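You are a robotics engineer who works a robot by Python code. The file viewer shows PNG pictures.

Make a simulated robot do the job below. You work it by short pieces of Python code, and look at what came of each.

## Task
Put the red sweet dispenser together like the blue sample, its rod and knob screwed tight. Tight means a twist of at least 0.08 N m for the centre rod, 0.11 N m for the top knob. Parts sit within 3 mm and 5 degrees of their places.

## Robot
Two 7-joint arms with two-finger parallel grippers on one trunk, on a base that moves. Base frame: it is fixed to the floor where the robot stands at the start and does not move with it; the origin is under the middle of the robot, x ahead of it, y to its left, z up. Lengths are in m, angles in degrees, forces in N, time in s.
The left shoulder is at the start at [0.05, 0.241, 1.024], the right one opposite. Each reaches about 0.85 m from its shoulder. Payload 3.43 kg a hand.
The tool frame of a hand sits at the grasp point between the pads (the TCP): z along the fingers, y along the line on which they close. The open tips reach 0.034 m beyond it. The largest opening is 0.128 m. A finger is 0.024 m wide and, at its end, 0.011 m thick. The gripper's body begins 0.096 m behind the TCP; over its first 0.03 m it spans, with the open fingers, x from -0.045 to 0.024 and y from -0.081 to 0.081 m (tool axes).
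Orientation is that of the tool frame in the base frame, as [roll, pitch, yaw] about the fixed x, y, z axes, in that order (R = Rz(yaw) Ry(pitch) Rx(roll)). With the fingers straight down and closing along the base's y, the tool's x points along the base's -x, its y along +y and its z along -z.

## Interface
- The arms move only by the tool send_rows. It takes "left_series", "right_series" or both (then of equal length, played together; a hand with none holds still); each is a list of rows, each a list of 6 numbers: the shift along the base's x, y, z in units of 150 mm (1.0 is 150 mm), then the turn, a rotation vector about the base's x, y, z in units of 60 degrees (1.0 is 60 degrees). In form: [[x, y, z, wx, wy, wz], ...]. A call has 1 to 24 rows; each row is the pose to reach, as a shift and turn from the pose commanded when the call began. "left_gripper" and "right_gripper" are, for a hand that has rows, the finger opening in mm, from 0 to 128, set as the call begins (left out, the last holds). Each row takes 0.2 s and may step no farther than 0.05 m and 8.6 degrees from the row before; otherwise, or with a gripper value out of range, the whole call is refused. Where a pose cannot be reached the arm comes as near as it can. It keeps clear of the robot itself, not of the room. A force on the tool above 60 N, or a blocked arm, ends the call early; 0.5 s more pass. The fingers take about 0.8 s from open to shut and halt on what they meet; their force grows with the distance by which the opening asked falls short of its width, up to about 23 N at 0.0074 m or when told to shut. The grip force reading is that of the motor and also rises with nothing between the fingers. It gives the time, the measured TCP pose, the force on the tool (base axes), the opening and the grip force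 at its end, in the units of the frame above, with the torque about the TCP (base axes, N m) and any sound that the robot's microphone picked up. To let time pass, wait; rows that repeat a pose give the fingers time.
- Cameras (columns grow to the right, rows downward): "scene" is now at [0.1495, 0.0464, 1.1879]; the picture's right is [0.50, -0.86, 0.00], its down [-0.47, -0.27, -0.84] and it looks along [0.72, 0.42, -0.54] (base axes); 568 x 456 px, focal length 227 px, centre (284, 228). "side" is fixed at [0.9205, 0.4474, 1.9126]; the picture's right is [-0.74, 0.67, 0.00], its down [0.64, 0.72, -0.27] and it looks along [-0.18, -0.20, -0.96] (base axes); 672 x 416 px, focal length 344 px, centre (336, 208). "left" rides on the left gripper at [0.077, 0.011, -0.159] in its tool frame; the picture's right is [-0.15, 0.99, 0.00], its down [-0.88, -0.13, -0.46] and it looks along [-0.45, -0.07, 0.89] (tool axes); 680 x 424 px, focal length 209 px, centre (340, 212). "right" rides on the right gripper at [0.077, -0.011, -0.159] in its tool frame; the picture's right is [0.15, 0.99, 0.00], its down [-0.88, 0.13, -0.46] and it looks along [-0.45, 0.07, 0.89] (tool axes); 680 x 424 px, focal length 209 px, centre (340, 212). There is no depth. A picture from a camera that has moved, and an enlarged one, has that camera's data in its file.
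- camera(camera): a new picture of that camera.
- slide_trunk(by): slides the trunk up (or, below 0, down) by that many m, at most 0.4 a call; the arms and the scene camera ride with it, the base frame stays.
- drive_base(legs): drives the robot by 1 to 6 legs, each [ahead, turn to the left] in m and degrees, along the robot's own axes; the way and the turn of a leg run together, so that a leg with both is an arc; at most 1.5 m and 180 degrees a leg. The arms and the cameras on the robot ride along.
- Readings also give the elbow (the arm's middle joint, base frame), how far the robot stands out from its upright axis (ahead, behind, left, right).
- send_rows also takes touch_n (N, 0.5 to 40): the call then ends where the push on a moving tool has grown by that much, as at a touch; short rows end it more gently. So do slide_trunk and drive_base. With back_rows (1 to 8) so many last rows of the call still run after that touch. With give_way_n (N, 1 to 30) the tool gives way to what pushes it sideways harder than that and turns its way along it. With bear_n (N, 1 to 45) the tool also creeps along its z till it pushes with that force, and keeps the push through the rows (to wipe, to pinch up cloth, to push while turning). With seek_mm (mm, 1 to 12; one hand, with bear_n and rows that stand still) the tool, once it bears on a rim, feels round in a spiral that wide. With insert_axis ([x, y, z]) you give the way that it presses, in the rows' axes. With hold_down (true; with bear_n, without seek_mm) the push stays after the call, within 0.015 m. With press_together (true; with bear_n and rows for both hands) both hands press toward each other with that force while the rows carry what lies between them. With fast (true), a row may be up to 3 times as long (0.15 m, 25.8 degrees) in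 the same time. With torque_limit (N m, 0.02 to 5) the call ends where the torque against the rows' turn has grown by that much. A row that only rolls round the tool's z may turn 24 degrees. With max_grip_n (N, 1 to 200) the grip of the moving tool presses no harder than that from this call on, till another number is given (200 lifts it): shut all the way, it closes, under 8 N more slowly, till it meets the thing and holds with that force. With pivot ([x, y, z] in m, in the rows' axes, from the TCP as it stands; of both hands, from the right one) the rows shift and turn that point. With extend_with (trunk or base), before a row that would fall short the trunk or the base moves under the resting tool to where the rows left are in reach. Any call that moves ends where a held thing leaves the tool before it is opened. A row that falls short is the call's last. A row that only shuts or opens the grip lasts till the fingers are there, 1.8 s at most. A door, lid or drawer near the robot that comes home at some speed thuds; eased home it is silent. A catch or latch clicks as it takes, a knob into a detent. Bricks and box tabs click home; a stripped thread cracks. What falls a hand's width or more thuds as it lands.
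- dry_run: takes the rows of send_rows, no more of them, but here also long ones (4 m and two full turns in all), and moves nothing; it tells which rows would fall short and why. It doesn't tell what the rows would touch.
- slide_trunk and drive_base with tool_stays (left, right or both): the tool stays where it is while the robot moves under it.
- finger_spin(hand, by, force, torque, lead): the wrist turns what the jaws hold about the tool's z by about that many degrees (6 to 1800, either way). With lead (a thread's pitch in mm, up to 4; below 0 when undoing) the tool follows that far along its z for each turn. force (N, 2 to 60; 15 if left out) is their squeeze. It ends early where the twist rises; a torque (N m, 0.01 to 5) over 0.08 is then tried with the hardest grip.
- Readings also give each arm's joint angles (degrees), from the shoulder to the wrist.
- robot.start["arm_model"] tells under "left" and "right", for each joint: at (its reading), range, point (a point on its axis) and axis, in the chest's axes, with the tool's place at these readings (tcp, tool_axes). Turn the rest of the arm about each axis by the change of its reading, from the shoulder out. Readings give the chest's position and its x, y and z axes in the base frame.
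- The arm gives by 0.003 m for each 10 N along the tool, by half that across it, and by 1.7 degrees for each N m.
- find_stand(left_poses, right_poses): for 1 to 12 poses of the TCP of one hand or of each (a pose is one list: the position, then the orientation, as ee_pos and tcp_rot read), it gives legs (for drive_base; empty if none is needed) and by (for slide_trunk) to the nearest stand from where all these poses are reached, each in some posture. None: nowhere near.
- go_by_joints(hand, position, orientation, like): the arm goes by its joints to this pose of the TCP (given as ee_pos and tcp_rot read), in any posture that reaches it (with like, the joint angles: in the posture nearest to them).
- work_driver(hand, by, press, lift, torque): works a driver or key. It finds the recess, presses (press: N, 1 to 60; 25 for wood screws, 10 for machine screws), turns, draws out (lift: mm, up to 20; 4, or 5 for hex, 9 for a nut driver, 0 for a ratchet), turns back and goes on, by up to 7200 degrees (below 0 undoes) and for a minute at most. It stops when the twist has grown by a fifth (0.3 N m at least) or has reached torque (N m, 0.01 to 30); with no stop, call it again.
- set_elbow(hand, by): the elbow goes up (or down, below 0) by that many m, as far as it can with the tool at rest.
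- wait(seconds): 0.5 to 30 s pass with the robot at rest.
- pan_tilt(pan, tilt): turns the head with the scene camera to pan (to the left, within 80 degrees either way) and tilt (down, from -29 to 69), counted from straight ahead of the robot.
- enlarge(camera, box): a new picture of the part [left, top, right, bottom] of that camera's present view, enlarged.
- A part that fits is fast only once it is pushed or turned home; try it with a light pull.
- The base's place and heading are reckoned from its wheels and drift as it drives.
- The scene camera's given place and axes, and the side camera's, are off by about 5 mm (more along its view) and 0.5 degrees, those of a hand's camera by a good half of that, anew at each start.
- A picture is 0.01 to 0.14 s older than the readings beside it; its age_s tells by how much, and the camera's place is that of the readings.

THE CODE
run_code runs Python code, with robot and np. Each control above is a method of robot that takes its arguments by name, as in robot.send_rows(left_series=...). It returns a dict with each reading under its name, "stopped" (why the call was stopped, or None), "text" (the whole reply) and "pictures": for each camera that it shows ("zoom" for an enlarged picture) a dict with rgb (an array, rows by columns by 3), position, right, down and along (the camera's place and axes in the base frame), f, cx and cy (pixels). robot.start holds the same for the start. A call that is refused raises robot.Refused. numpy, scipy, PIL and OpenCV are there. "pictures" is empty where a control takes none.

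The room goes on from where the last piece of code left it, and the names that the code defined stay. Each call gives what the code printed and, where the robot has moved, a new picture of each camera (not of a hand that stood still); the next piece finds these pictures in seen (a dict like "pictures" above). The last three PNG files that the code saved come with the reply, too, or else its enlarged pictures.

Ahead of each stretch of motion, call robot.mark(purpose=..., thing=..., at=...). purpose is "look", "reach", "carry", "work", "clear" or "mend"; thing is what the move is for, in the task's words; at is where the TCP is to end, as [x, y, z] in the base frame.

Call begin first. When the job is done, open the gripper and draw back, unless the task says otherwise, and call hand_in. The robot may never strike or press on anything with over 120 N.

Request:
begin()

```text
The code runs in /workdir/runs/start0.
clock: 0.0
left_ee_pos: [0.3805, 0.3264, 1.1302]
left_tcp_rot: [180.0, -0.1, -180.0]
left_force: [0.6, -0.3, -0.9]
left_moment: [-0.06, -0.02, -0.03]
left_grip_width: 0.1282
left_grip_force: 0.1
left_joint angles: [-12.7, 139.9, 38.2, 83.1, 138.6, -107.6, 24.4]
left_elbow: [0.12, 0.4277, 1.2588]
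right_ee_pos: [0.3696, -0.0521, 1.087]
right_tcp_rot: [-180.0, 0.1, -179.9]
right_force: [0.0, -0.3, -0.1]
right_moment: [0.01, 0.0, -0.01]
right_grip_width: 0.128
right_grip_force: 0.1
right_joint angles: [121.2, 16.8, -73.5, 85.3, -59.3, 115.2, -100.0]
right_elbow: [0.3034, -0.3113, 1.1868]
trunk travel left (down, up): [-0.195, 0.206]
robot x, y, heading: [-0.0017, 0.0017, -0.1]
stands out: [0.426, 0.28, 0.504, 0.379]
chest position: [0.0008, 0.0007, 1.0248]
chest axes: [[1.0, 0.0, 0.0], [0.0, 1.0, 0.0], [0.0, 0.0, 1.0]]
head pan, tilt: [30.2, 33.0]
at 0 s; pictures: scene, right, left, side
```

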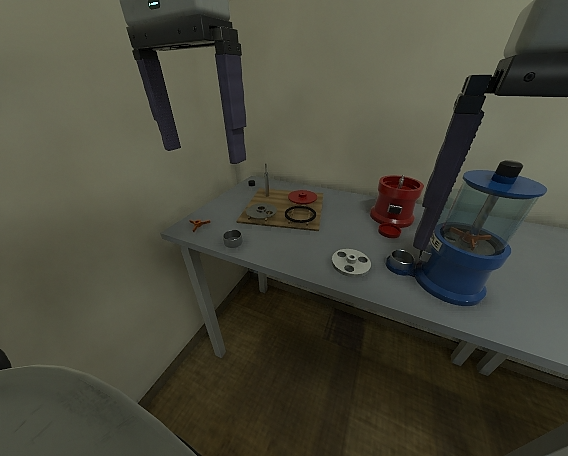

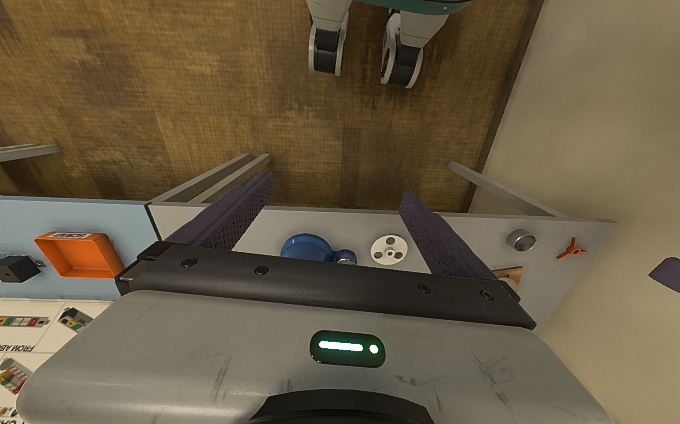

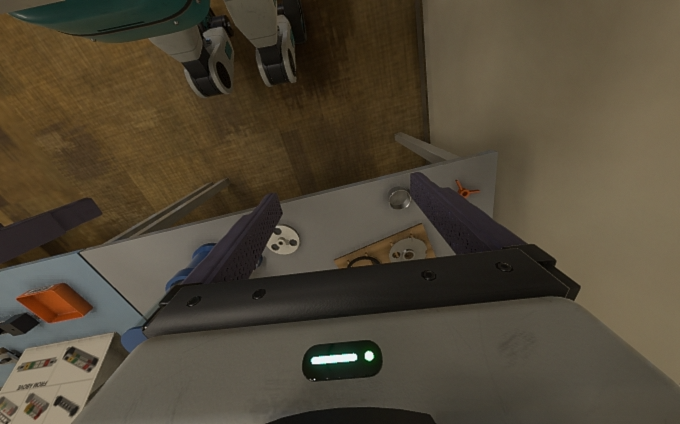

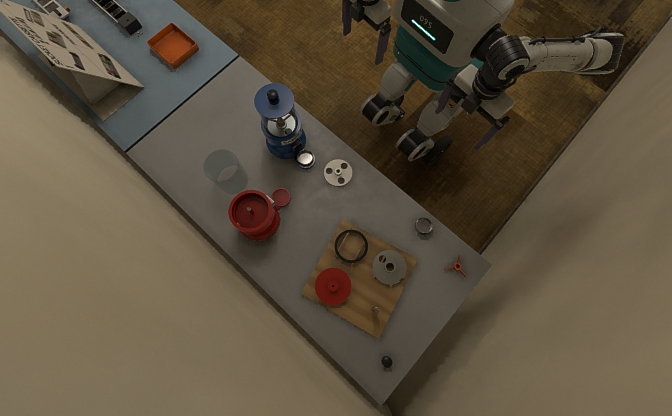

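```python
from PIL import Image
import json
def save(p,name): Image.fromarray(p['rgb']).save(name)
print(robot.start.keys())
print(robot.start['arm_model'])
def zoom(cam,box,name):
    r=robot.enlarge(camera=cam,box=box); p=r['pictures']['zoom']; save(p,name); return p
z1=zoom('scene',[400,150,560,310],'a.png')
print({k:v for k,v in z1.items() if k!='rgb'}, z1['rgb'].shape)
z2=zoom('scene',[225,155,335,245],'b.png')
z3=zoom('scene',[320,165,440,285],'c.png')
```

```text
dict_keys(['stopped', 'text', 'clock', 'left_ee_pos', 'left_tcp_rot', 'left_force', 'left_moment', 'left_grip_width', 'left_grip_force', 'left_joint angles', 'left_elbow', 'right_ee_pos', 'right_tcp_rot', 'right_force', 'right_moment', 'right_grip_width', 'right_grip_force', 'right_joint angles', 'right_elbow', 'trunk travel left (down, up)', 'robot x, y, heading', 'stands out', 'chest position', 'chest axes', 'head pan, tilt', 'pictures', 'arm_model'])
{'left': {'at': [-12.75, 139.95, 38.2, 83.11, 138.64, -107.6, 24.37], 'range': [[-66.0, 170.0], [-23.0, 147.0], [-147.0, 147.0], [2.0, 144.0], [-164.0, 164.0], [-115.0, 115.0], [-172.0, 172.0]], 'point': [[0.05, 0.1767, 0.0], [0.05, 0.2411, 0.0], [0.0657, 0.301, 0.0694], [0.1194, 0.4312, 0.2357], [0.2041, 0.4074, 0.2791], [0.3813, 0.3273, 0.3409], [0.3813, 0.3273, 0.2859]], 'axis': [[0.0, -1.0, 0.0], [0.9753, 0.0, -0.2207], [-0.1689, -0.6435, -0.7466], [0.4916, 0.6015, -0.6297], [-0.8684, 0.3927, -0.3027], [-0.4121, -0.9112, 0.0], [-0.0003, 0.0001, 1.0]], 'slides': [False, False, False, False, False, False, False], 'tcp': [0.3813, 0.3272, 0.1049], 'tool_axes': [[-1.0, -0.0007, -0.0003], [-0.0007, 1.0, -0.0001], [0.0003, -0.0001, -1.0]]}, 'right': {'at': [121.16, 16.83, -73.52, 85.33, -59.28, 115.16, -99.97], 'range': [[-66.0, 170.0], [-23.0, 147.0], [-147.0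, 147.0], [2.0, 144.0], [-164.0, 164.0], [-115.0, 115.0], [-172.0, 172.0]], 'point': [[0.05, -0.1768, 0.0], [0.05, -0.2412, 0.0], [0.1262, -0.2681, 0.0461], [0.3057, -0.3125, 0.1613], [0.337, -0.2342, 0.2114], [0.369, -0.0524, 0.2981], [0.369, -0.0524, 0.2431]], 'axis': [[0.0, -1.0, 0.0], [0.5175, 0.0, -0.8557], [0.8191, -0.2895, 0.4953], [-0.5665, -0.2715, 0.7781], [0.1571, 0.8913, 0.4254], [-0.9848, 0.1735, 0.0001], [-0.0001, 0.0002, -1.0]], 'slides': [False, False, False, False, False, False, False], 'tcp': [0.369, -0.0524, 0.0621], 'tool_axes': [[-1.0, 0.0005, 0.0001], [0.0005, 1.0, 0.0002], [-0.0001, 0.0002, -1.0]]}}
{'position': array([0.1495, 0.0464, 1.1879]), 'right': array([ 0.5032, -0.8642,  0.    ]), 'down': array([-0.4704, -0.2739, -0.8389]), 'along': array([ 0.7249,  0.4221, -0.5443]), 'f': 645.8, 'cx': -241.4, 'cy': 222.3, 'age_s': 0.112} (456, 568, 3)
at 0 s; pictures: a.png, b.png, c.png
```

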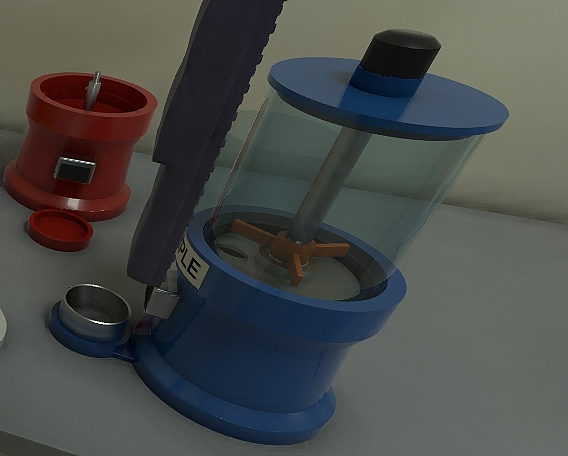

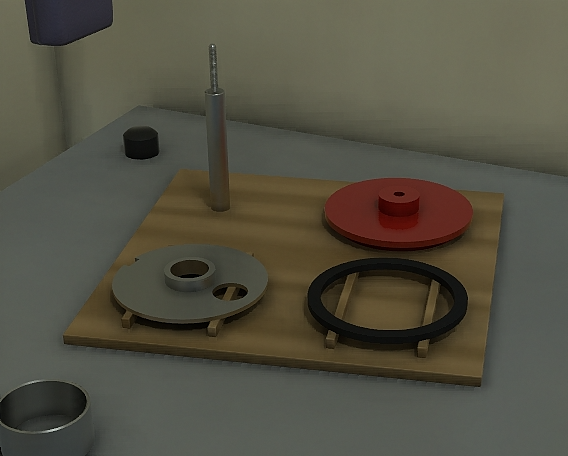

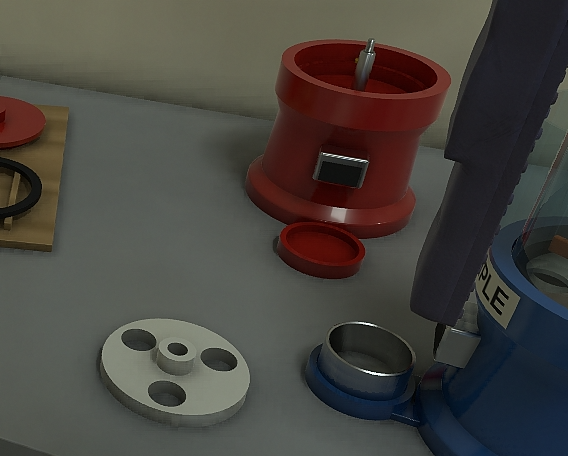

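```python
s1=zoom('side',[220,178,310,248],'a.png')
s2=zoom('side',[235,78,365,192],'b.png')
s3=zoom('side',[295,215,425,340],'c.png')
print(s1['rgb'].shape)
```

```text
(416, 672, 3)
at 0 s; pictures: a.png, b.png, c.png
```

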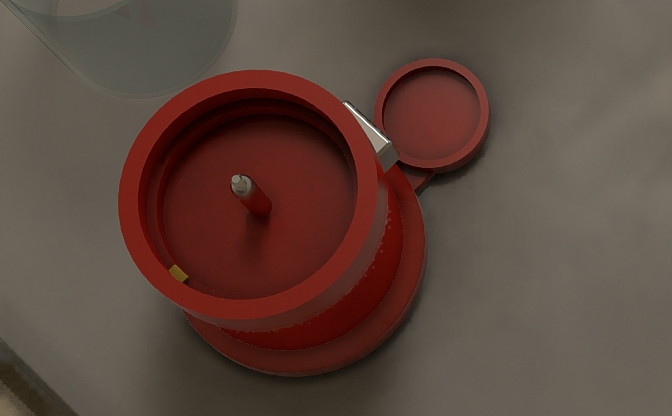

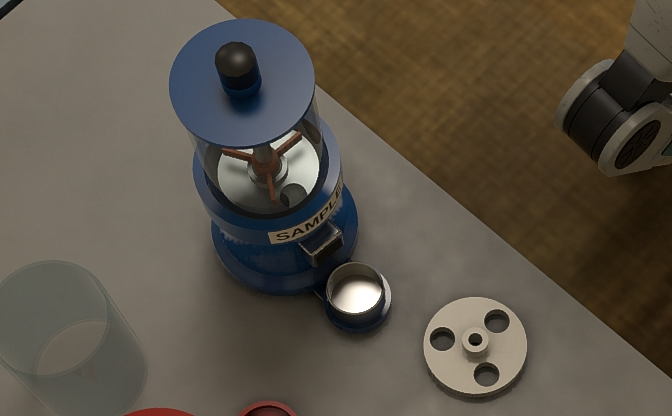

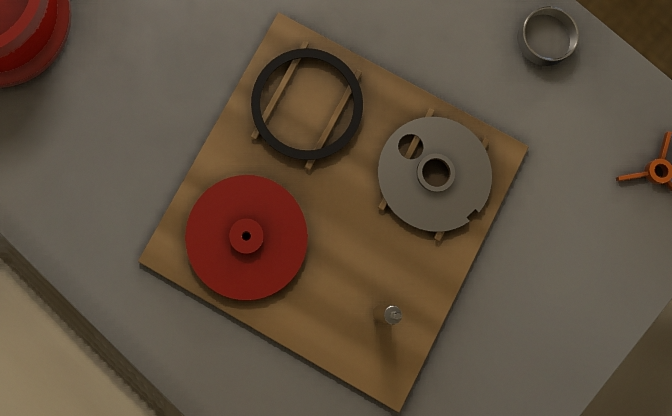

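```python
s4=zoom('side',[255,105,315,150],'a.png')
z4=zoom('scene',[435,210,515,270],'b.png')
s5=zoom('side',[405,210,485,285],'c.png')
```

```text
at 0 s; pictures: a.png, b.png, c.png
```

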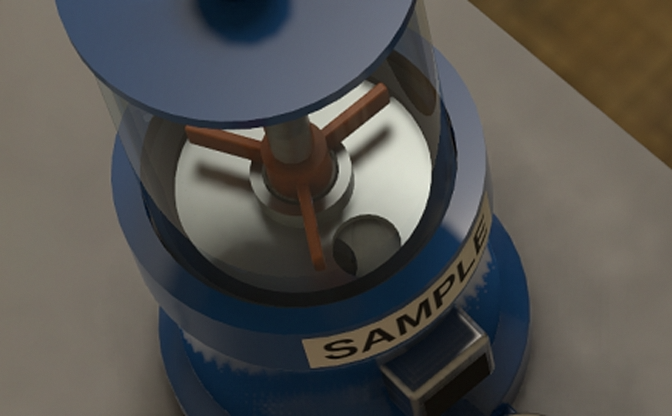

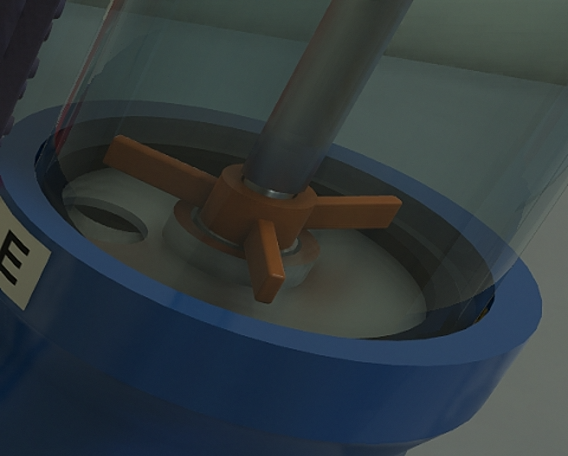

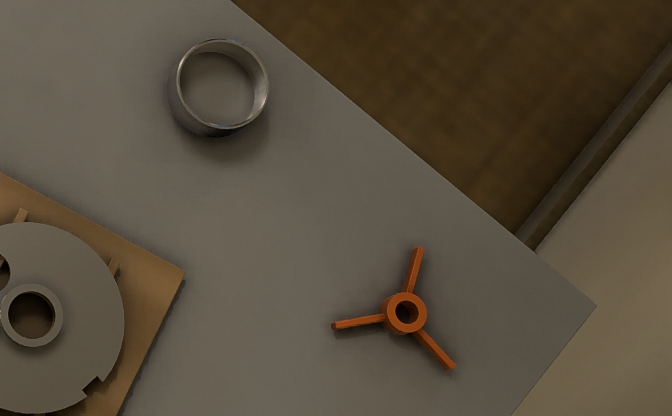

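```python
z5=zoom('scene',[370,168,430,216],'a.png')
s6=zoom('side',[313,153,363,193],'b.png')
s7=zoom('side',[190,140,270,205],'c.png')
```

```text
at 0 s; pictures: a.png, b.png, c.png
```

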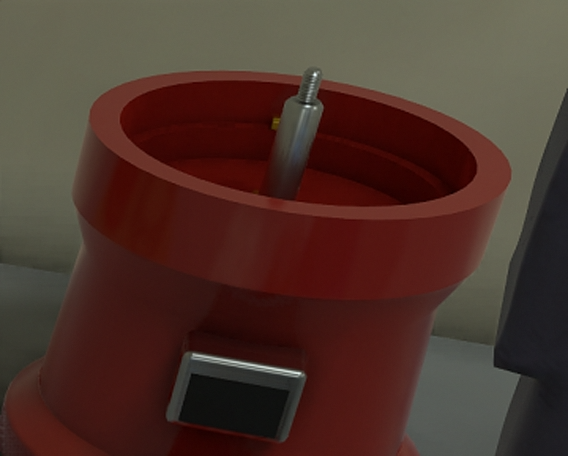

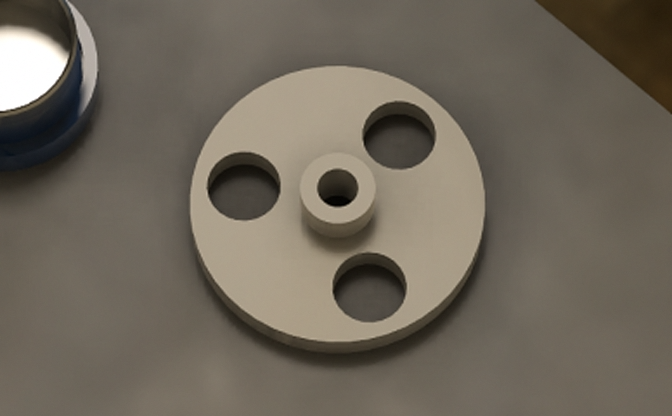

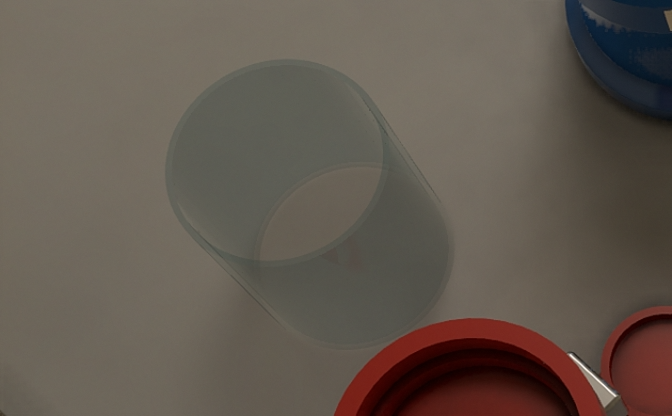

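```python
import cv2
from scipy.optimize import least_squares
from scipy.spatial.transform import Rotation as Rot
def ray(p,u,v):
    d=np.array(p['along'])+np.array(p['right'])*(u-p['cx'])/p['f']+np.array(p['down'])*(v-p['cy'])/p['f']
    return np.array(p['position'],float),d/np.linalg.norm(d)
def proj(p,X):
    X=np.atleast_2d(X)-np.array(p['position'])
    z=X@np.array(p['along'])
    return np.stack([p['cx']+p['f']*(X@np.array(p['right']))/z,p['cy']+p['f']*(X@np.array(p['down']))/z],1)
def tri(*obs):
    A=np.zeros((3,3));b=np.zeros(3);R=[]
    for p,u,v in obs:
        o,d=ray(p,u,v);M=np.eye(3)-np.outer(d,d);A+=M;b+=M@o;R.append((o,M))
    X=np.linalg.solve(A,b)
    return X.round(4),[round(float(np.linalg.norm(M@(X-o))),4) for o,M in R]
def onz(p,u,v,z):
    o,d=ray(p,u,v);return (o+d*(z-o[2])/d[2]).round(4)
print('stud top',tri((z5,313,70),(s1,237,180)))
print('wheel hub top',tri((z3,177,349),(s6,338,187)))
print('lid hub top',tri((z2,399,194),(s3,246,236)))
print('plate hub top',tri((z2,189,268),(s3,436,173)))
print('rod top',tri((z2,212,45),(s3,395,316)))
print('board c1',tri((z2,64,337),(s3,528,150)))
print('board c2',tri((z2,482,377),(s3,279,13)))
print('board c3',tri((z2,504,193),(s3,139,262)))
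print('board c4',tri((z2,179,170),(s3,399,411)))
print('knob blue',tri((z1,408,38),(s2,235,58)))
P0=robot.start['pictures']
print('table corner',tri((P0['scene'],161,232),(P0['side'],491,264),(P0['left'],498,151),(P0['right'],617,222)))
print('star',tri((P0['scene'],199,222),(s5,406,312),(P0['left'],465,190),(P0['right'],573,249)))
print('cup',tri((P0['scene'],232,235),(s5,222,84),(P0['left'],399,198),(P0['right'],523,241)))
print('wheel',tri((z3,177,349),(s6,338,187),(P0['left'],282,241),(P0['right'],390,251)))
a=zoom('scene',[170,200,250,260],'a.png');z6=a
s8=zoom('side',[365,345,410,380],'b.png')
z7=zoom('scene',[235,158,290,202],'c.png')
```

```text
stud top (array([0.9282, 0.0691, 0.9403]), [0.0002, 0.0002])
wheel hub top (array([0.6177, 0.1203, 0.8141]), [0.0002, 0.0002])
lid hub top (array([0.8883, 0.3947, 0.8211]), [0.002, 0.002])
plate hub top (array([0.7152, 0.4709, 0.8161]), [0.0026, 0.0026])
rod top (array([0.8427, 0.5306, 0.9276]), [0.0014, 0.0014])
board c1 (array([0.6293, 0.5146, 0.7925]), [0.0039, 0.0039])
board c2 (array([0.7171, 0.252 , 0.7973]), [0.0021, 0.0021])
board c3 (array([0.9792, 0.3434, 0.7981]), [0.0025, 0.0025])
board c4 (array([0.8879, 0.6036, 0.7964]), [0.0026, 0.0026])
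knob blue (array([ 0.6719, -0.0965,  1.0724]), [0.0021, 0.0021])
table corner (array([0.4578, 0.6859, 0.7844]), [0.0108, 0.0022, 0.0085, 0.0072])
star (array([0.5473, 0.6161, 0.7931]), [0.0146, 0.0026, 0.0117, 0.0066])
cup (array([0.5338, 0.4504, 0.808 ]), [0.0086, 0.0017, 0.0063, 0.0064])
wheel (array([0.6172, 0.1212, 0.8055]), [0.0071, 0.0035, 0.0079, 0.006])
at 0 s; pictures: a.png, b.png, c.png
```

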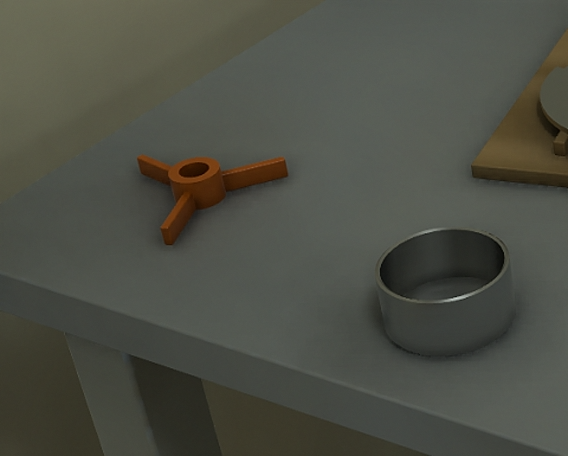

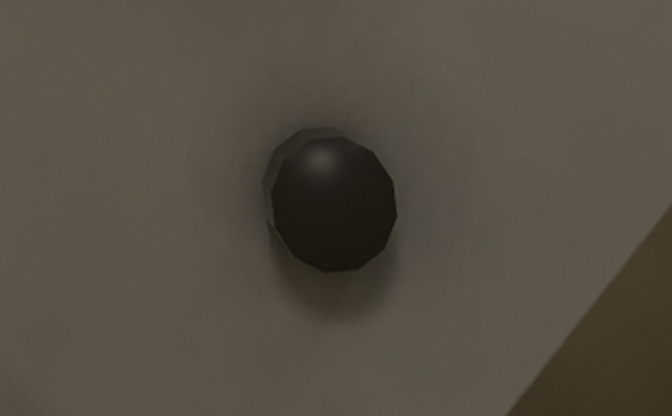

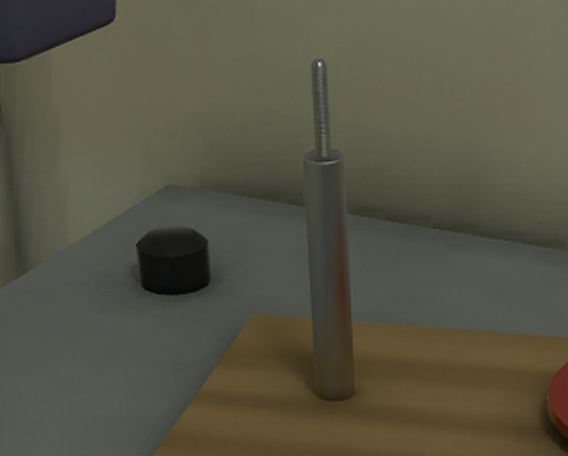

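```python
s9=zoom('side',[320,0,600,175],'a.png')
l1=zoom('left',[0,0,330,205],'b.png')
r1=zoom('right',[260,0,500,150],'c.png')
S=P0['side']
for n,uv in dict(c_front_left=(491,264),c_front_right=(240,57),c_back_left=(383,405),c_back_right=(127,152)).items(): print(n,onz(S,*uv,0.786))
print('wall floor',onz(P0['left'],428,130,0),onz(P0['left'],420,0,0),onz(P0['right'],545,0,0),onz(P0['right'],480,200,0),onz(S,672,8,0),onz(S,490,250,0))
print('glass',onz(s7,277,162,0.92),onz(s7,353,255,0.786))
print('knob',tri((s8,334,205),(z7,172,238)))
print('holder',tri((s1,432,113),(z3,322,245)))
print(robot.find_stand(left_poses=[[0.928,0.069,0.93,180,0,180],[0.928,0.069,1.12,180,0,180],[0.94,0.66,0.82,180,0,180],[0.547,0.616,0.82,180,0,180]]))
print(robot.find_stand(left_poses=[[0.928,0.069,0.93,180,0,180],[0.928,0.069,1.12,180,0,180]],right_poses=[[0.928,0.069,1.15,180,0,180]]))
```

```text
c_front_left [0.4563 0.6863 0.786 ]
c_front_right [ 0.5764 -0.4981  0.786 ]
c_back_left [1.0039 0.7472 0.786 ]
c_back_right [ 1.124 -0.446  0.786]
wall floor [0.5046 0.8232 0.    ] [-0.0647  0.7623  0.    ] [-0.2462  0.7706  0.    ] [0.7053 0.9191 0.    ] [-2.1454  0.5214  0.    ] [0.0774 0.7977 0.    ]
glass [ 0.9067 -0.1061  0.92  ] [ 0.9067 -0.1091  0.786 ]
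knob (array([0.9159, 0.6653, 0.8096]), [0.0032, 0.0032])
holder (array([0.8218, 0.0579, 0.8017]), [0.0002, 0.0002])
{'stopped': None, 'text': 'legs: None\nby: None', 'legs': None, 'by': None, 'pictures': {}}
{'stopped': None, 'text': 'legs: [[0.0, 11.3], [0.3824, 0.0], [0.0, -11.3]]\nby: 0.2', 'legs': [[0.0, 11.3], [0.3824, 0.0], [0.0, -11.3]], 'by': 0.2, 'pictures': {}}
at 0 s; pictures: scene, side, a.png, b.png, c.png
```

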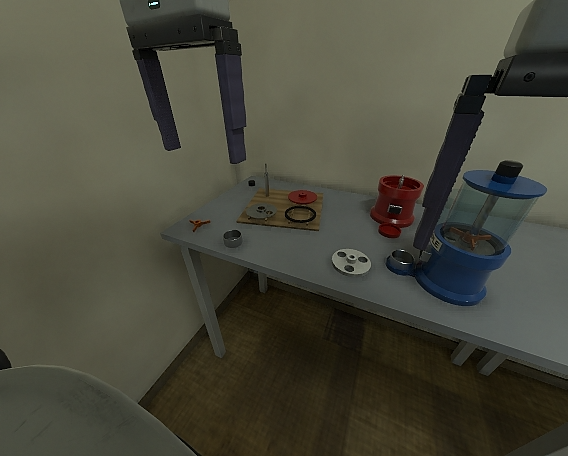

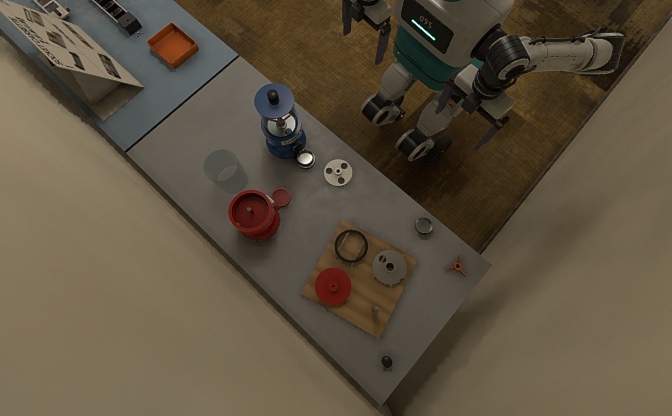

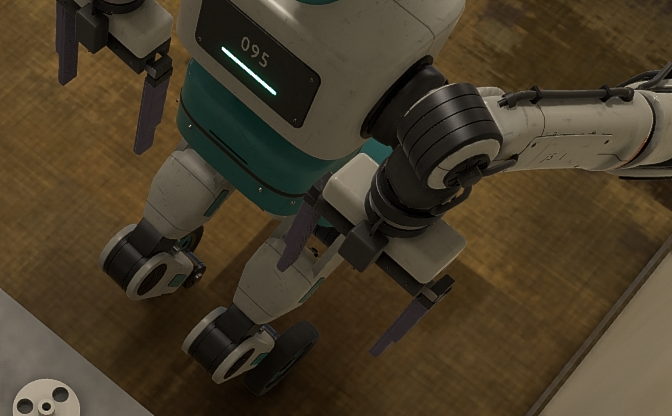

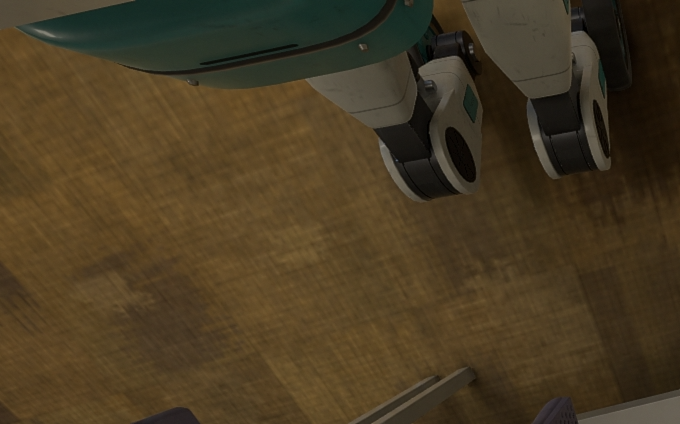

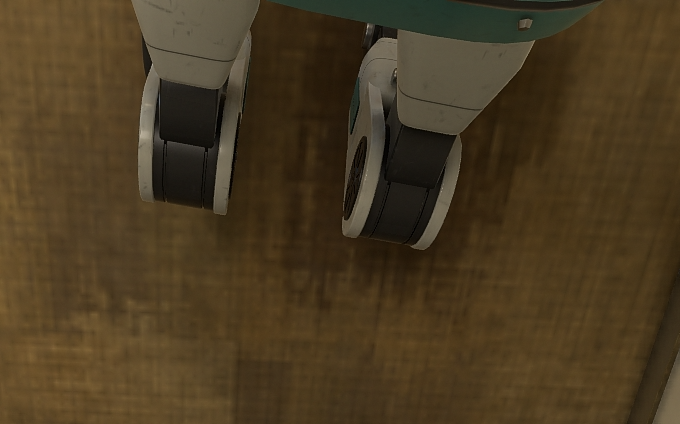

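```python
print('screw2',tri((l1,362,47),(s9,260,188),(r1,525,23)))
print('screw1',tri((l1,193,82),(s9,191,118)))
print('screw3',tri((l1,408,2),(s9,293,201)))
print('slot',tri((l1,203,62),(s9,209,131)),tri((l1,298,45),(s9,246,168)))
print('knee R',tri((l1,430,200),(s9,116,272),(r1,185,206)))
print('knee L',tri((l1,572,173),(s9,200,352),(r1,392,243)))
for x in (0.12,0.14,0.16,0.18):
    o,d=ray(s9,249,71); print('chest led',(o+d*(x-o[0])/d[0]).round(3))
print('table leg foot', onz(P0['scene'],219,355,0), onz(P0['left'],397,137,0), onz(P0['right'],450,165,0))
AM=robot.start['arm_model']
def fk(h,q,allp=False):
    m=AM[h];R=np.eye(3);t=np.zeros(3);pts=[]
    for i in range(7):
        a=np.array(m['axis'][i]);a=a/np.linalg.norm(a);p=np.array(m['point'][i])
        pts.append(R@p+t)
        Ri=Rot.from_rotvec(a*np.radians(q[i]-m['at'][i])).as_matrix()
        t=R@(p-Ri@p)+t;R=R@Ri
    P=R@np.array(m['tcp'])+t;Rt=R@np.array(m['tool_axes']).T
    return (P,Rt,pts) if allp else (P,Rt)
for h in AM:
    p=np.array(AM[h]['point']);print(np.linalg.norm(p[3]-p[1]),np.linalg.norm(p[5]-p[3]))
for q4 in (2,10,20,30,60,90,120,144):
    q=list(AM['left']['at']);q[3]=q4;pts=fk('left',q,True)[2];print(q4,np.linalg.norm(pts[5]-pts[1]))
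```

```text
screw2 (array([0.1379, 0.0769, 0.825 ]), [0.0038, 0.0059, 0.0038])
screw1 (array([ 0.1355, -0.0767,  0.8333]), [0.0103, 0.0103])
screw3 (array([0.1224, 0.1325, 0.838 ]), [0.0042, 0.0042])
slot (array([ 0.1356, -0.0395,  0.848 ]), [0.0034, 0.0034]) (array([0.1395, 0.0445, 0.8491]), [0.001, 0.001])
knee R (array([ 0.2084, -0.1232,  0.4289]), [0.0024, 0.0043, 0.0024])
knee L (array([0.2058, 0.1253, 0.422 ]), [0.0048, 0.0041, 0.0026])
chest led [ 0.12  -0.013  0.983]
chest led [ 0.14  -0.002  1.006]
chest led [0.16  0.01  1.029]
chest led [0.18  0.021 1.052]
table leg foot [0.5206 0.6512 0.    ] [0.5172 0.6454 0.    ] [0.5147 0.6375 0.    ]
0.3106587516874424 0.3007554820780496
0.31061852810159285 0.30062125673345186
2 0.6107102674627346
10 0.6112687881355446
20 0.6077812347958087
30 0.5996693446037409
60 0.5483785980140435
90 0.4597324485762832
120 0.3397839880267238
144 0.22675146321350004
at 0 s; pictures: none, as the robot has not moved
```

```python
from scipy.ndimage import map_coordinates, gaussian_filter
def circ(c,z,r,th): return np.stack([c[0]+r*np.cos(th),c[1]+r*np.sin(th),np.full_like(th,z)],1)
def back(p,uv,z):
    uv=np.atleast_2d(np.array(uv,float))
    d=np.array(p['along'])[None]+np.outer((uv[:,0]-p['cx'])/p['f'],p['right'])+np.outer((uv[:,1]-p['cy'])/p['f'],p['down'])
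    o=np.array(p['position']);return o+d*((z-o[2])/d[:,2])[:,None]
def cfit(X):
    A=np.c_[2*X[:,0],2*X[:,1],np.ones(len(X))];s=np.linalg.lstsq(A,(X[:,:2]**2).sum(1),rcond=None)[0]
    return s[:2],np.sqrt(s[2]+s[0]**2+s[1]**2)
def pixres(p,uv,c,z,r):
    f=lambda q:np.linalg.norm(back(p,q,z)[:,:2]-c,axis=1)-r
    e=f(uv);gx=f(uv+[0.5,0])-e;gy=f(uv+[0,0.5])-e
    return e/(2*np.hypot(gx,gy))
def snap(p,pts=None,z=0.8,c=None,r=None,w=(4,2.5),mask=None,minG=1.2,arc=(0,360),n=180,sig=0.9):
    im=gaussian_filter(p['rgb'].astype(float),(sig,sig,0));H,W=im.shape[:2]
    if pts is not None: c,r=cfit(back(p,pts,z))
    c=np.array(c[:2],float)
    for ww in w:
        th=np.radians(np.linspace(arc[0],arc[1],n,endpoint=False))
        u=proj(p,circ(c,z,r,th));t=proj(p,circ(c,z,r,th+1e-3))-u;t/=np.linalg.norm(t,axis=1)[:,None];nn=np.c_[t[:,1],-t[:,0]]
        s=np.arange(-ww-.5,ww+.51,0.25);out=[]
        for ui,ni in zip(u,nn):
            if not(ww+2<ui[0]<W-ww-2 and ww+2<ui[1]<H-ww-2):continue
            if mask is not None and not mask(*ui):continue
            q=ui+s[:,None]*ni-0.5
            pr=np.stack([map_coordinates(im[...,k],[q[:,1],q[:,0]],order=1) for k in range(3)],1)
            g=np.linalg.norm(pr[4:]-pr[:-4],axis=1);k=g.argmax()
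            if g[k]<minG or k==0 or k==len(g)-1:continue
            out.append(ui+s[k+2]*ni)
        uv=np.array(out)
        sol=least_squares(lambda x:pixres(p,uv,x[:2],z,x[2]),[*c,r],loss='cauchy',f_scale=0.5,x_scale=1e-3)
        c,r=sol.x[:2],sol.x[2]
    e=pixres(p,uv,c,z,r);ok=abs(e)<1.0
    return dict(p=p,uv=uv[ok],c=c,z=z,r=r,rms=e[ok].std(),n=ok.sum())
def overlay(p,fits,name,sc=1.5):
    im=cv2.resize(p['rgb'],None,fx=sc,fy=sc,interpolation=cv2.INTER_CUBIC)
    im=(255*(im/255.)**0.7).astype(np.uint8)
    for f in fits:
        if f['p'] is not p: continue
        for u in f['uv']: cv2.circle(im,(int(u[0]*sc),int(u[1]*sc)),1,(0,255,0),-1)
    if name: Image.fromarray(im).save(name)
    return im
OBS=[]
def ob(obj,circle,p,pts=None,z=None,cam=None,**k):
    f=snap(p,pts,z,**k);f.update(obj=obj,circle=circle,cam=cam or p['cam']);OBS.append(f)
    print(obj,circle,f['cam'],f['c'].round(4),z,'r',round(f['r'],4),'n',f['n'],'rms',round(f['rms'],2));return f
for p in (z1,z2,z3,z4,z5,z6,z7):p['cam']='scene'
for p in (s1,s2,s3,s4,s5,s6,s7,s8):p['cam']='side'
ob('base','rimo',z5,[(90,120),(511,175),(250,71),(350,220)],0.915)
ob('base','rimi',z5,[(121,122),(476,167),(250,79),(340,204)],0.915)
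ob('base','rimo',s1,[(118,200),(378,190),(250,70),(245,319)],0.915)
ob('base','rimi',s1,[(138,200),(358,190),(250,88),(245,299)],0.915)
ob('wheel','top',s6,[(190,205),(485,205),(338,66),(338,342)],0.8)
ob('wheel','hub',s6,[(300,188),(376,188),(338,152),(338,223)],0.814)
ob('wheel','bore',s6,[(317,188),(358,188),(338,168),(338,207)],0.814)
ob('wheel','top',z3,[(101,355),(250,378),(165,319),(190,414)],0.8)
ob('wheel','bore',z3,[(167,348),(188,350),(177,343),(178,355)],0.814,w=(2,1.5))
ob('plate','top',s3,[(378,174),(492,174),(436,116),(436,232)],0.808)
ob('plate','hub',s3,[(417,173),(455,173),(436,154),(436,192)],0.816,w=(2,1.5))
ob('plate','bore',s3,[(422,173),(450,173),(436,159),(436,187)],0.816,w=(2,1.5))
ob('plate','top',z2,[(112,285),(269,280),(190,244),(190,319)],0.808,w=(2.5,1.5))
ob('plate','bore',z2,[(170,269),(209,268),(189,260),(189,277)],0.816,w=(2,1.5))
ob('lid','top',s3,[(186,237),(308,237),(247,175),(247,300)],0.808)
ob('lid','hub',s3,[(229,236),(263,236),(246,219),(246,253)],0.821,w=(2,1.5))
ob('lid','top',z2,[(325,208),(473,211),(399,178),(399,242)],0.808,w=(2.5,1.5))
ob('cup','rimo',z6,[(377,274),(511,256),(455,228),(440,303)],0.815,w=(2.5,1.5))
ob('cup','rimo',s5,[(175,84),(269,86),(222,39),(222,129)],0.815,w=(2.5,1.5))
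ob('star','bore',s5,[(395,312),(418,312),(406,301),(406,323)],0.8,w=(2,1.5))
ob('star','bore',z6,[(180,171),(209,167),(195,162),(195,176)],0.8,w=(2,1.5))
ob('star','hub',s5,[(386,312),(427,312),(406,292),(406,332)],0.8,w=(2,1.5))
ob('star','hub',z6,[(168,173),(220,165),(195,157),(195,182)],0.8,w=(2,1.5))
ob('holder','rimi',s1,[(383,115),(481,112),(432,66),(432,160)],0.8,w=(2.5,1.5))
ob('holder','rimi',z3,[(285,241),(359,250),(322,226),(322,263)],0.8,w=(2.5,1.5))
def mosaic(ps,name,cols=2,sc=1.0,fits=None):
    ims=[overlay(p,OBS if fits is None else fits,None,sc) for p in ps];h=max(i.shape[0] for i in ims);w=max(i.shape[1] for i in ims)
    M=np.zeros((h*((len(ims)+cols-1)//cols),w*cols,3),np.uint8)
    for k,i in enumerate(ims): M[(k//cols)*h:(k//cols)*h+i.shape[0],(k%cols)*w:(k%cols)*w+i.shape[1]]=i
    Image.fromarray(M).save(name)
mosaic([z5,z3,z2,z6],'a.png');mosaic([s1,s6,s3,s5],'b.png')
```

```text
base rimo scene [0.9316 0.0682] 0.915 r 0.0659 n 98 rms 0.53
base rimi scene [0.9316 0.0685] 0.915 r 0.0555 n 114 rms 0.58
base rimo side [0.9282 0.0684] 0.915 r 0.0657 n 173 rms 0.25
base rimi side [0.9282 0.0683] 0.915 r 0.0556 n 179 rms 0.24
wheel top side [0.6176 0.1204] 0.8 r 0.0493 n 180 rms 0.25
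wheel hub side [0.6179 0.1207] 0.814 r 0.0124 n 180 rms 0.24
wheel bore side [0.6179 0.1207] 0.814 r 0.0067 n 180 rms 0.2
wheel top scene [0.6197 0.12  ] 0.8 r 0.0487 n 180 rms 0.31
wheel bore scene [0.6181 0.1198] 0.814 r 0.0065 n 180 rms 0.21
plate top side [0.7132 0.4729] 0.808 r 0.0545 n 175 rms 0.23
plate hub side [0.713 0.473] 0.816 r 0.0177 n 180 rms 0.19
plate bore side [0.7132 0.4729] 0.816 r 0.0133 n 180 rms 0.24
plate top scene [0.7149 0.4669] 0.808 r 0.0539 n 174 rms 0.42
plate bore scene [0.7154 0.4673] 0.816 r 0.0133 n 180 rms 0.22
lid top side [0.8872 0.3966] 0.808 r 0.0577 n 180 rms 0.21
lid hub side [0.8872 0.3967] 0.821 r 0.0159 n 180 rms 0.21
lid top scene [0.8917 0.3938] 0.808 r 0.0576 n 176 rms 0.42
cup rimo scene [0.5391 0.4445] 0.815 r 0.0259 n 146 rms 0.42
cup rimo side [0.5343 0.4509] 0.815 r 0.0273 n 143 rms 0.42
star bore side [0.547  0.6171] 0.8 r 0.0066 n 180 rms 0.21
star bore scene [0.5552 0.612 ] 0.8 r 0.0066 n 180 rms 0.21
star hub side [0.547  0.6171] 0.8 r 0.0116 n 180 rms 0.23
star hub scene [0.5551 0.6119] 0.8 r 0.0114 n 180 rms 0.25
holder rimi side [0.8218 0.0572] 0.8 r 0.0283 n 167 rms 0.24
holder rimi scene [0.8266 0.0603] 0.8 r 0.0304 n 131 rms 0.46
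at 0 s; pictures: a.png, b.png
```

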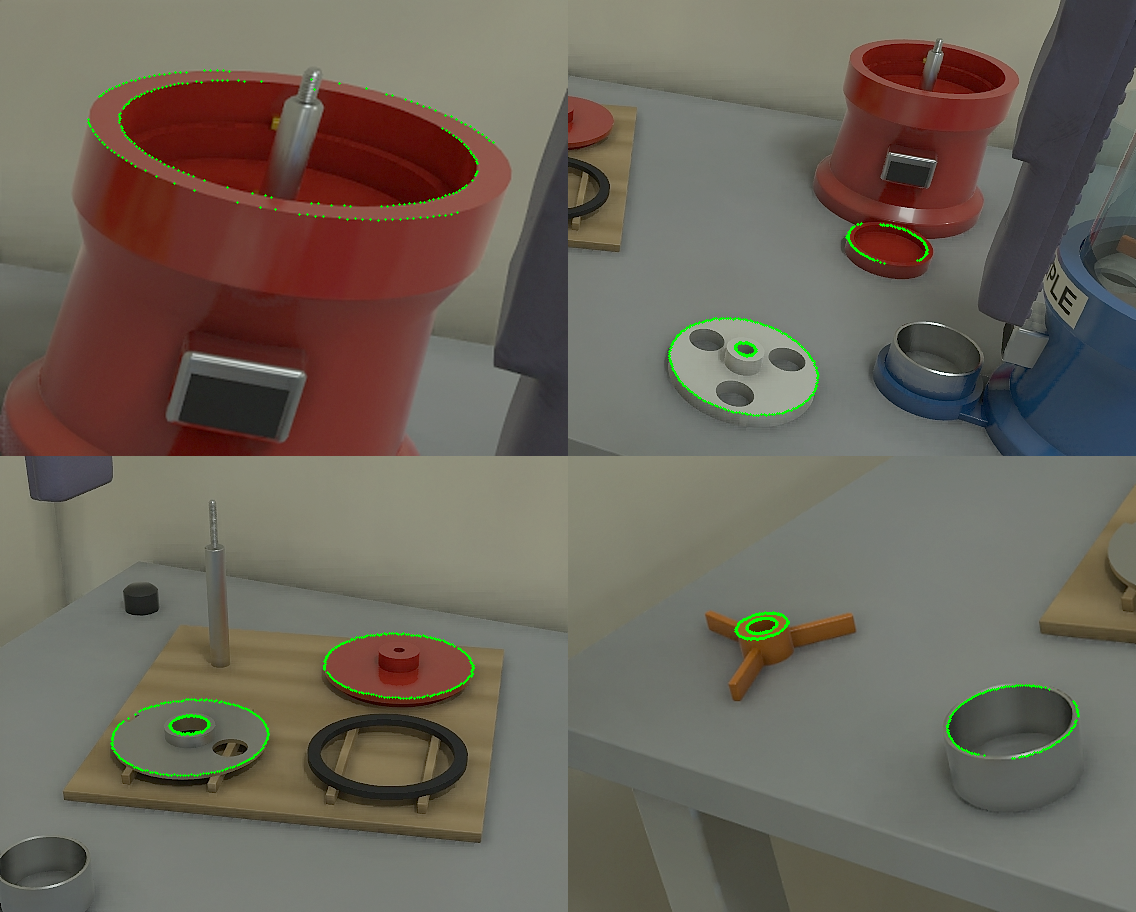

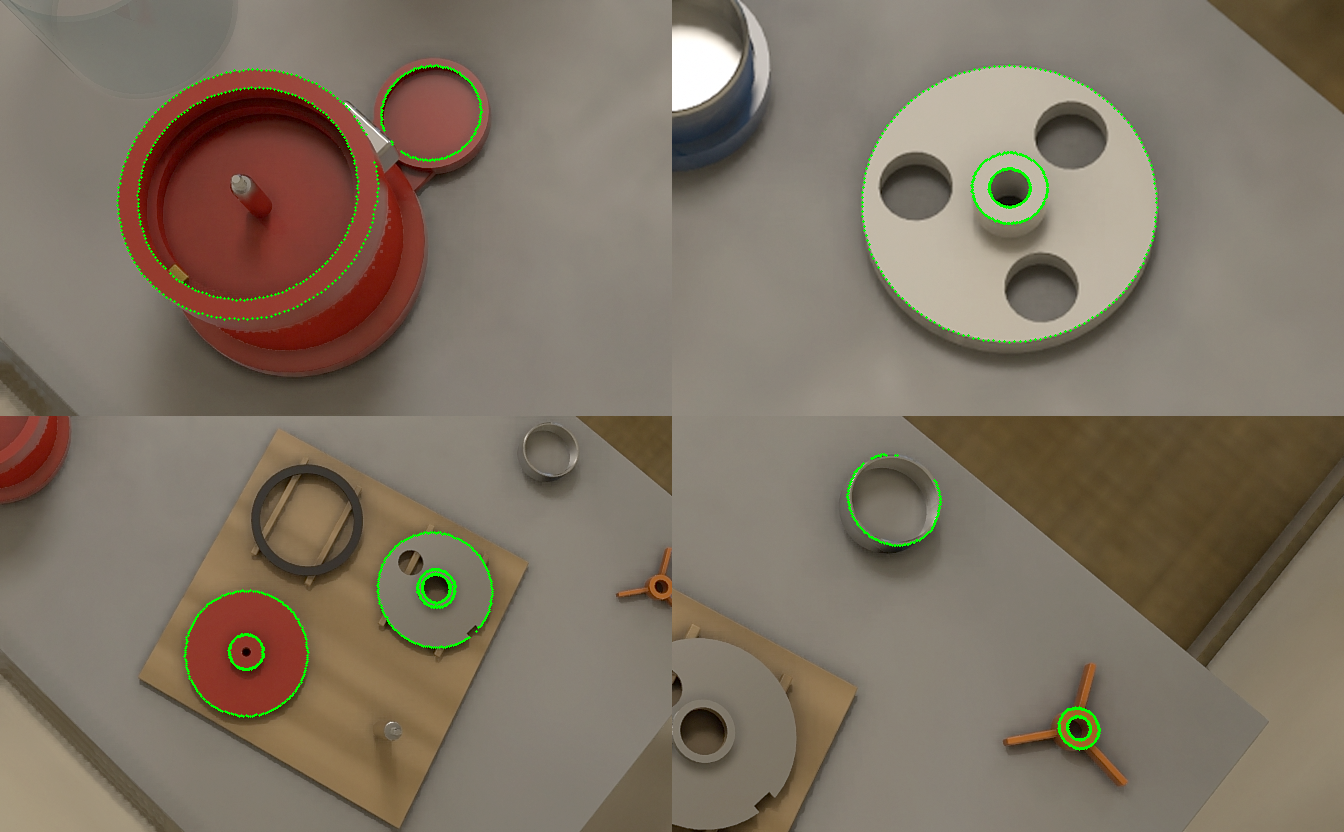

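```python
STAND=0;SHOT=0
def zoom(cam,box,name=None):
    r=robot.enlarge(camera=cam,box=[int(round(b)) for b in box]); p=r['pictures']['zoom']; p['cam']=cam; p['stand']=STAND
    if name: save(p,name)
    return p
for p in (z1,z2,z3,z4,z5,z6,z7,s1,s2,s3,s4,s5,s6,s7,s8):p['stand']=0
l2=zoom('left',[375,160,490,230]);l3=zoom('left',[330,205,445,275]);l4=zoom('left',[230,205,345,275])
r2=zoom('right',[315,215,430,285]);r3=zoom('right',[490,210,605,280])
z8=zoom('scene',[237,180,332,256]);z9=zoom('scene',[325,215,420,291]);z10=zoom('scene',[458,150,553,226])
s10=zoom('side',[308,222,420,291]);s11=zoom('side',[300,260,412,329]);s12=zoom('side',[228,80,340,149]);s13=zoom('side',[250,125,362,194])
mosaic([l2,l3,l4,r2,r3],'a.png');mosaic([z8,z9,z10],'b.png');mosaic([s10,s11,s12,s13],'c.png')
```

```text
at 0 s; pictures: a.png, b.png, c.png
```

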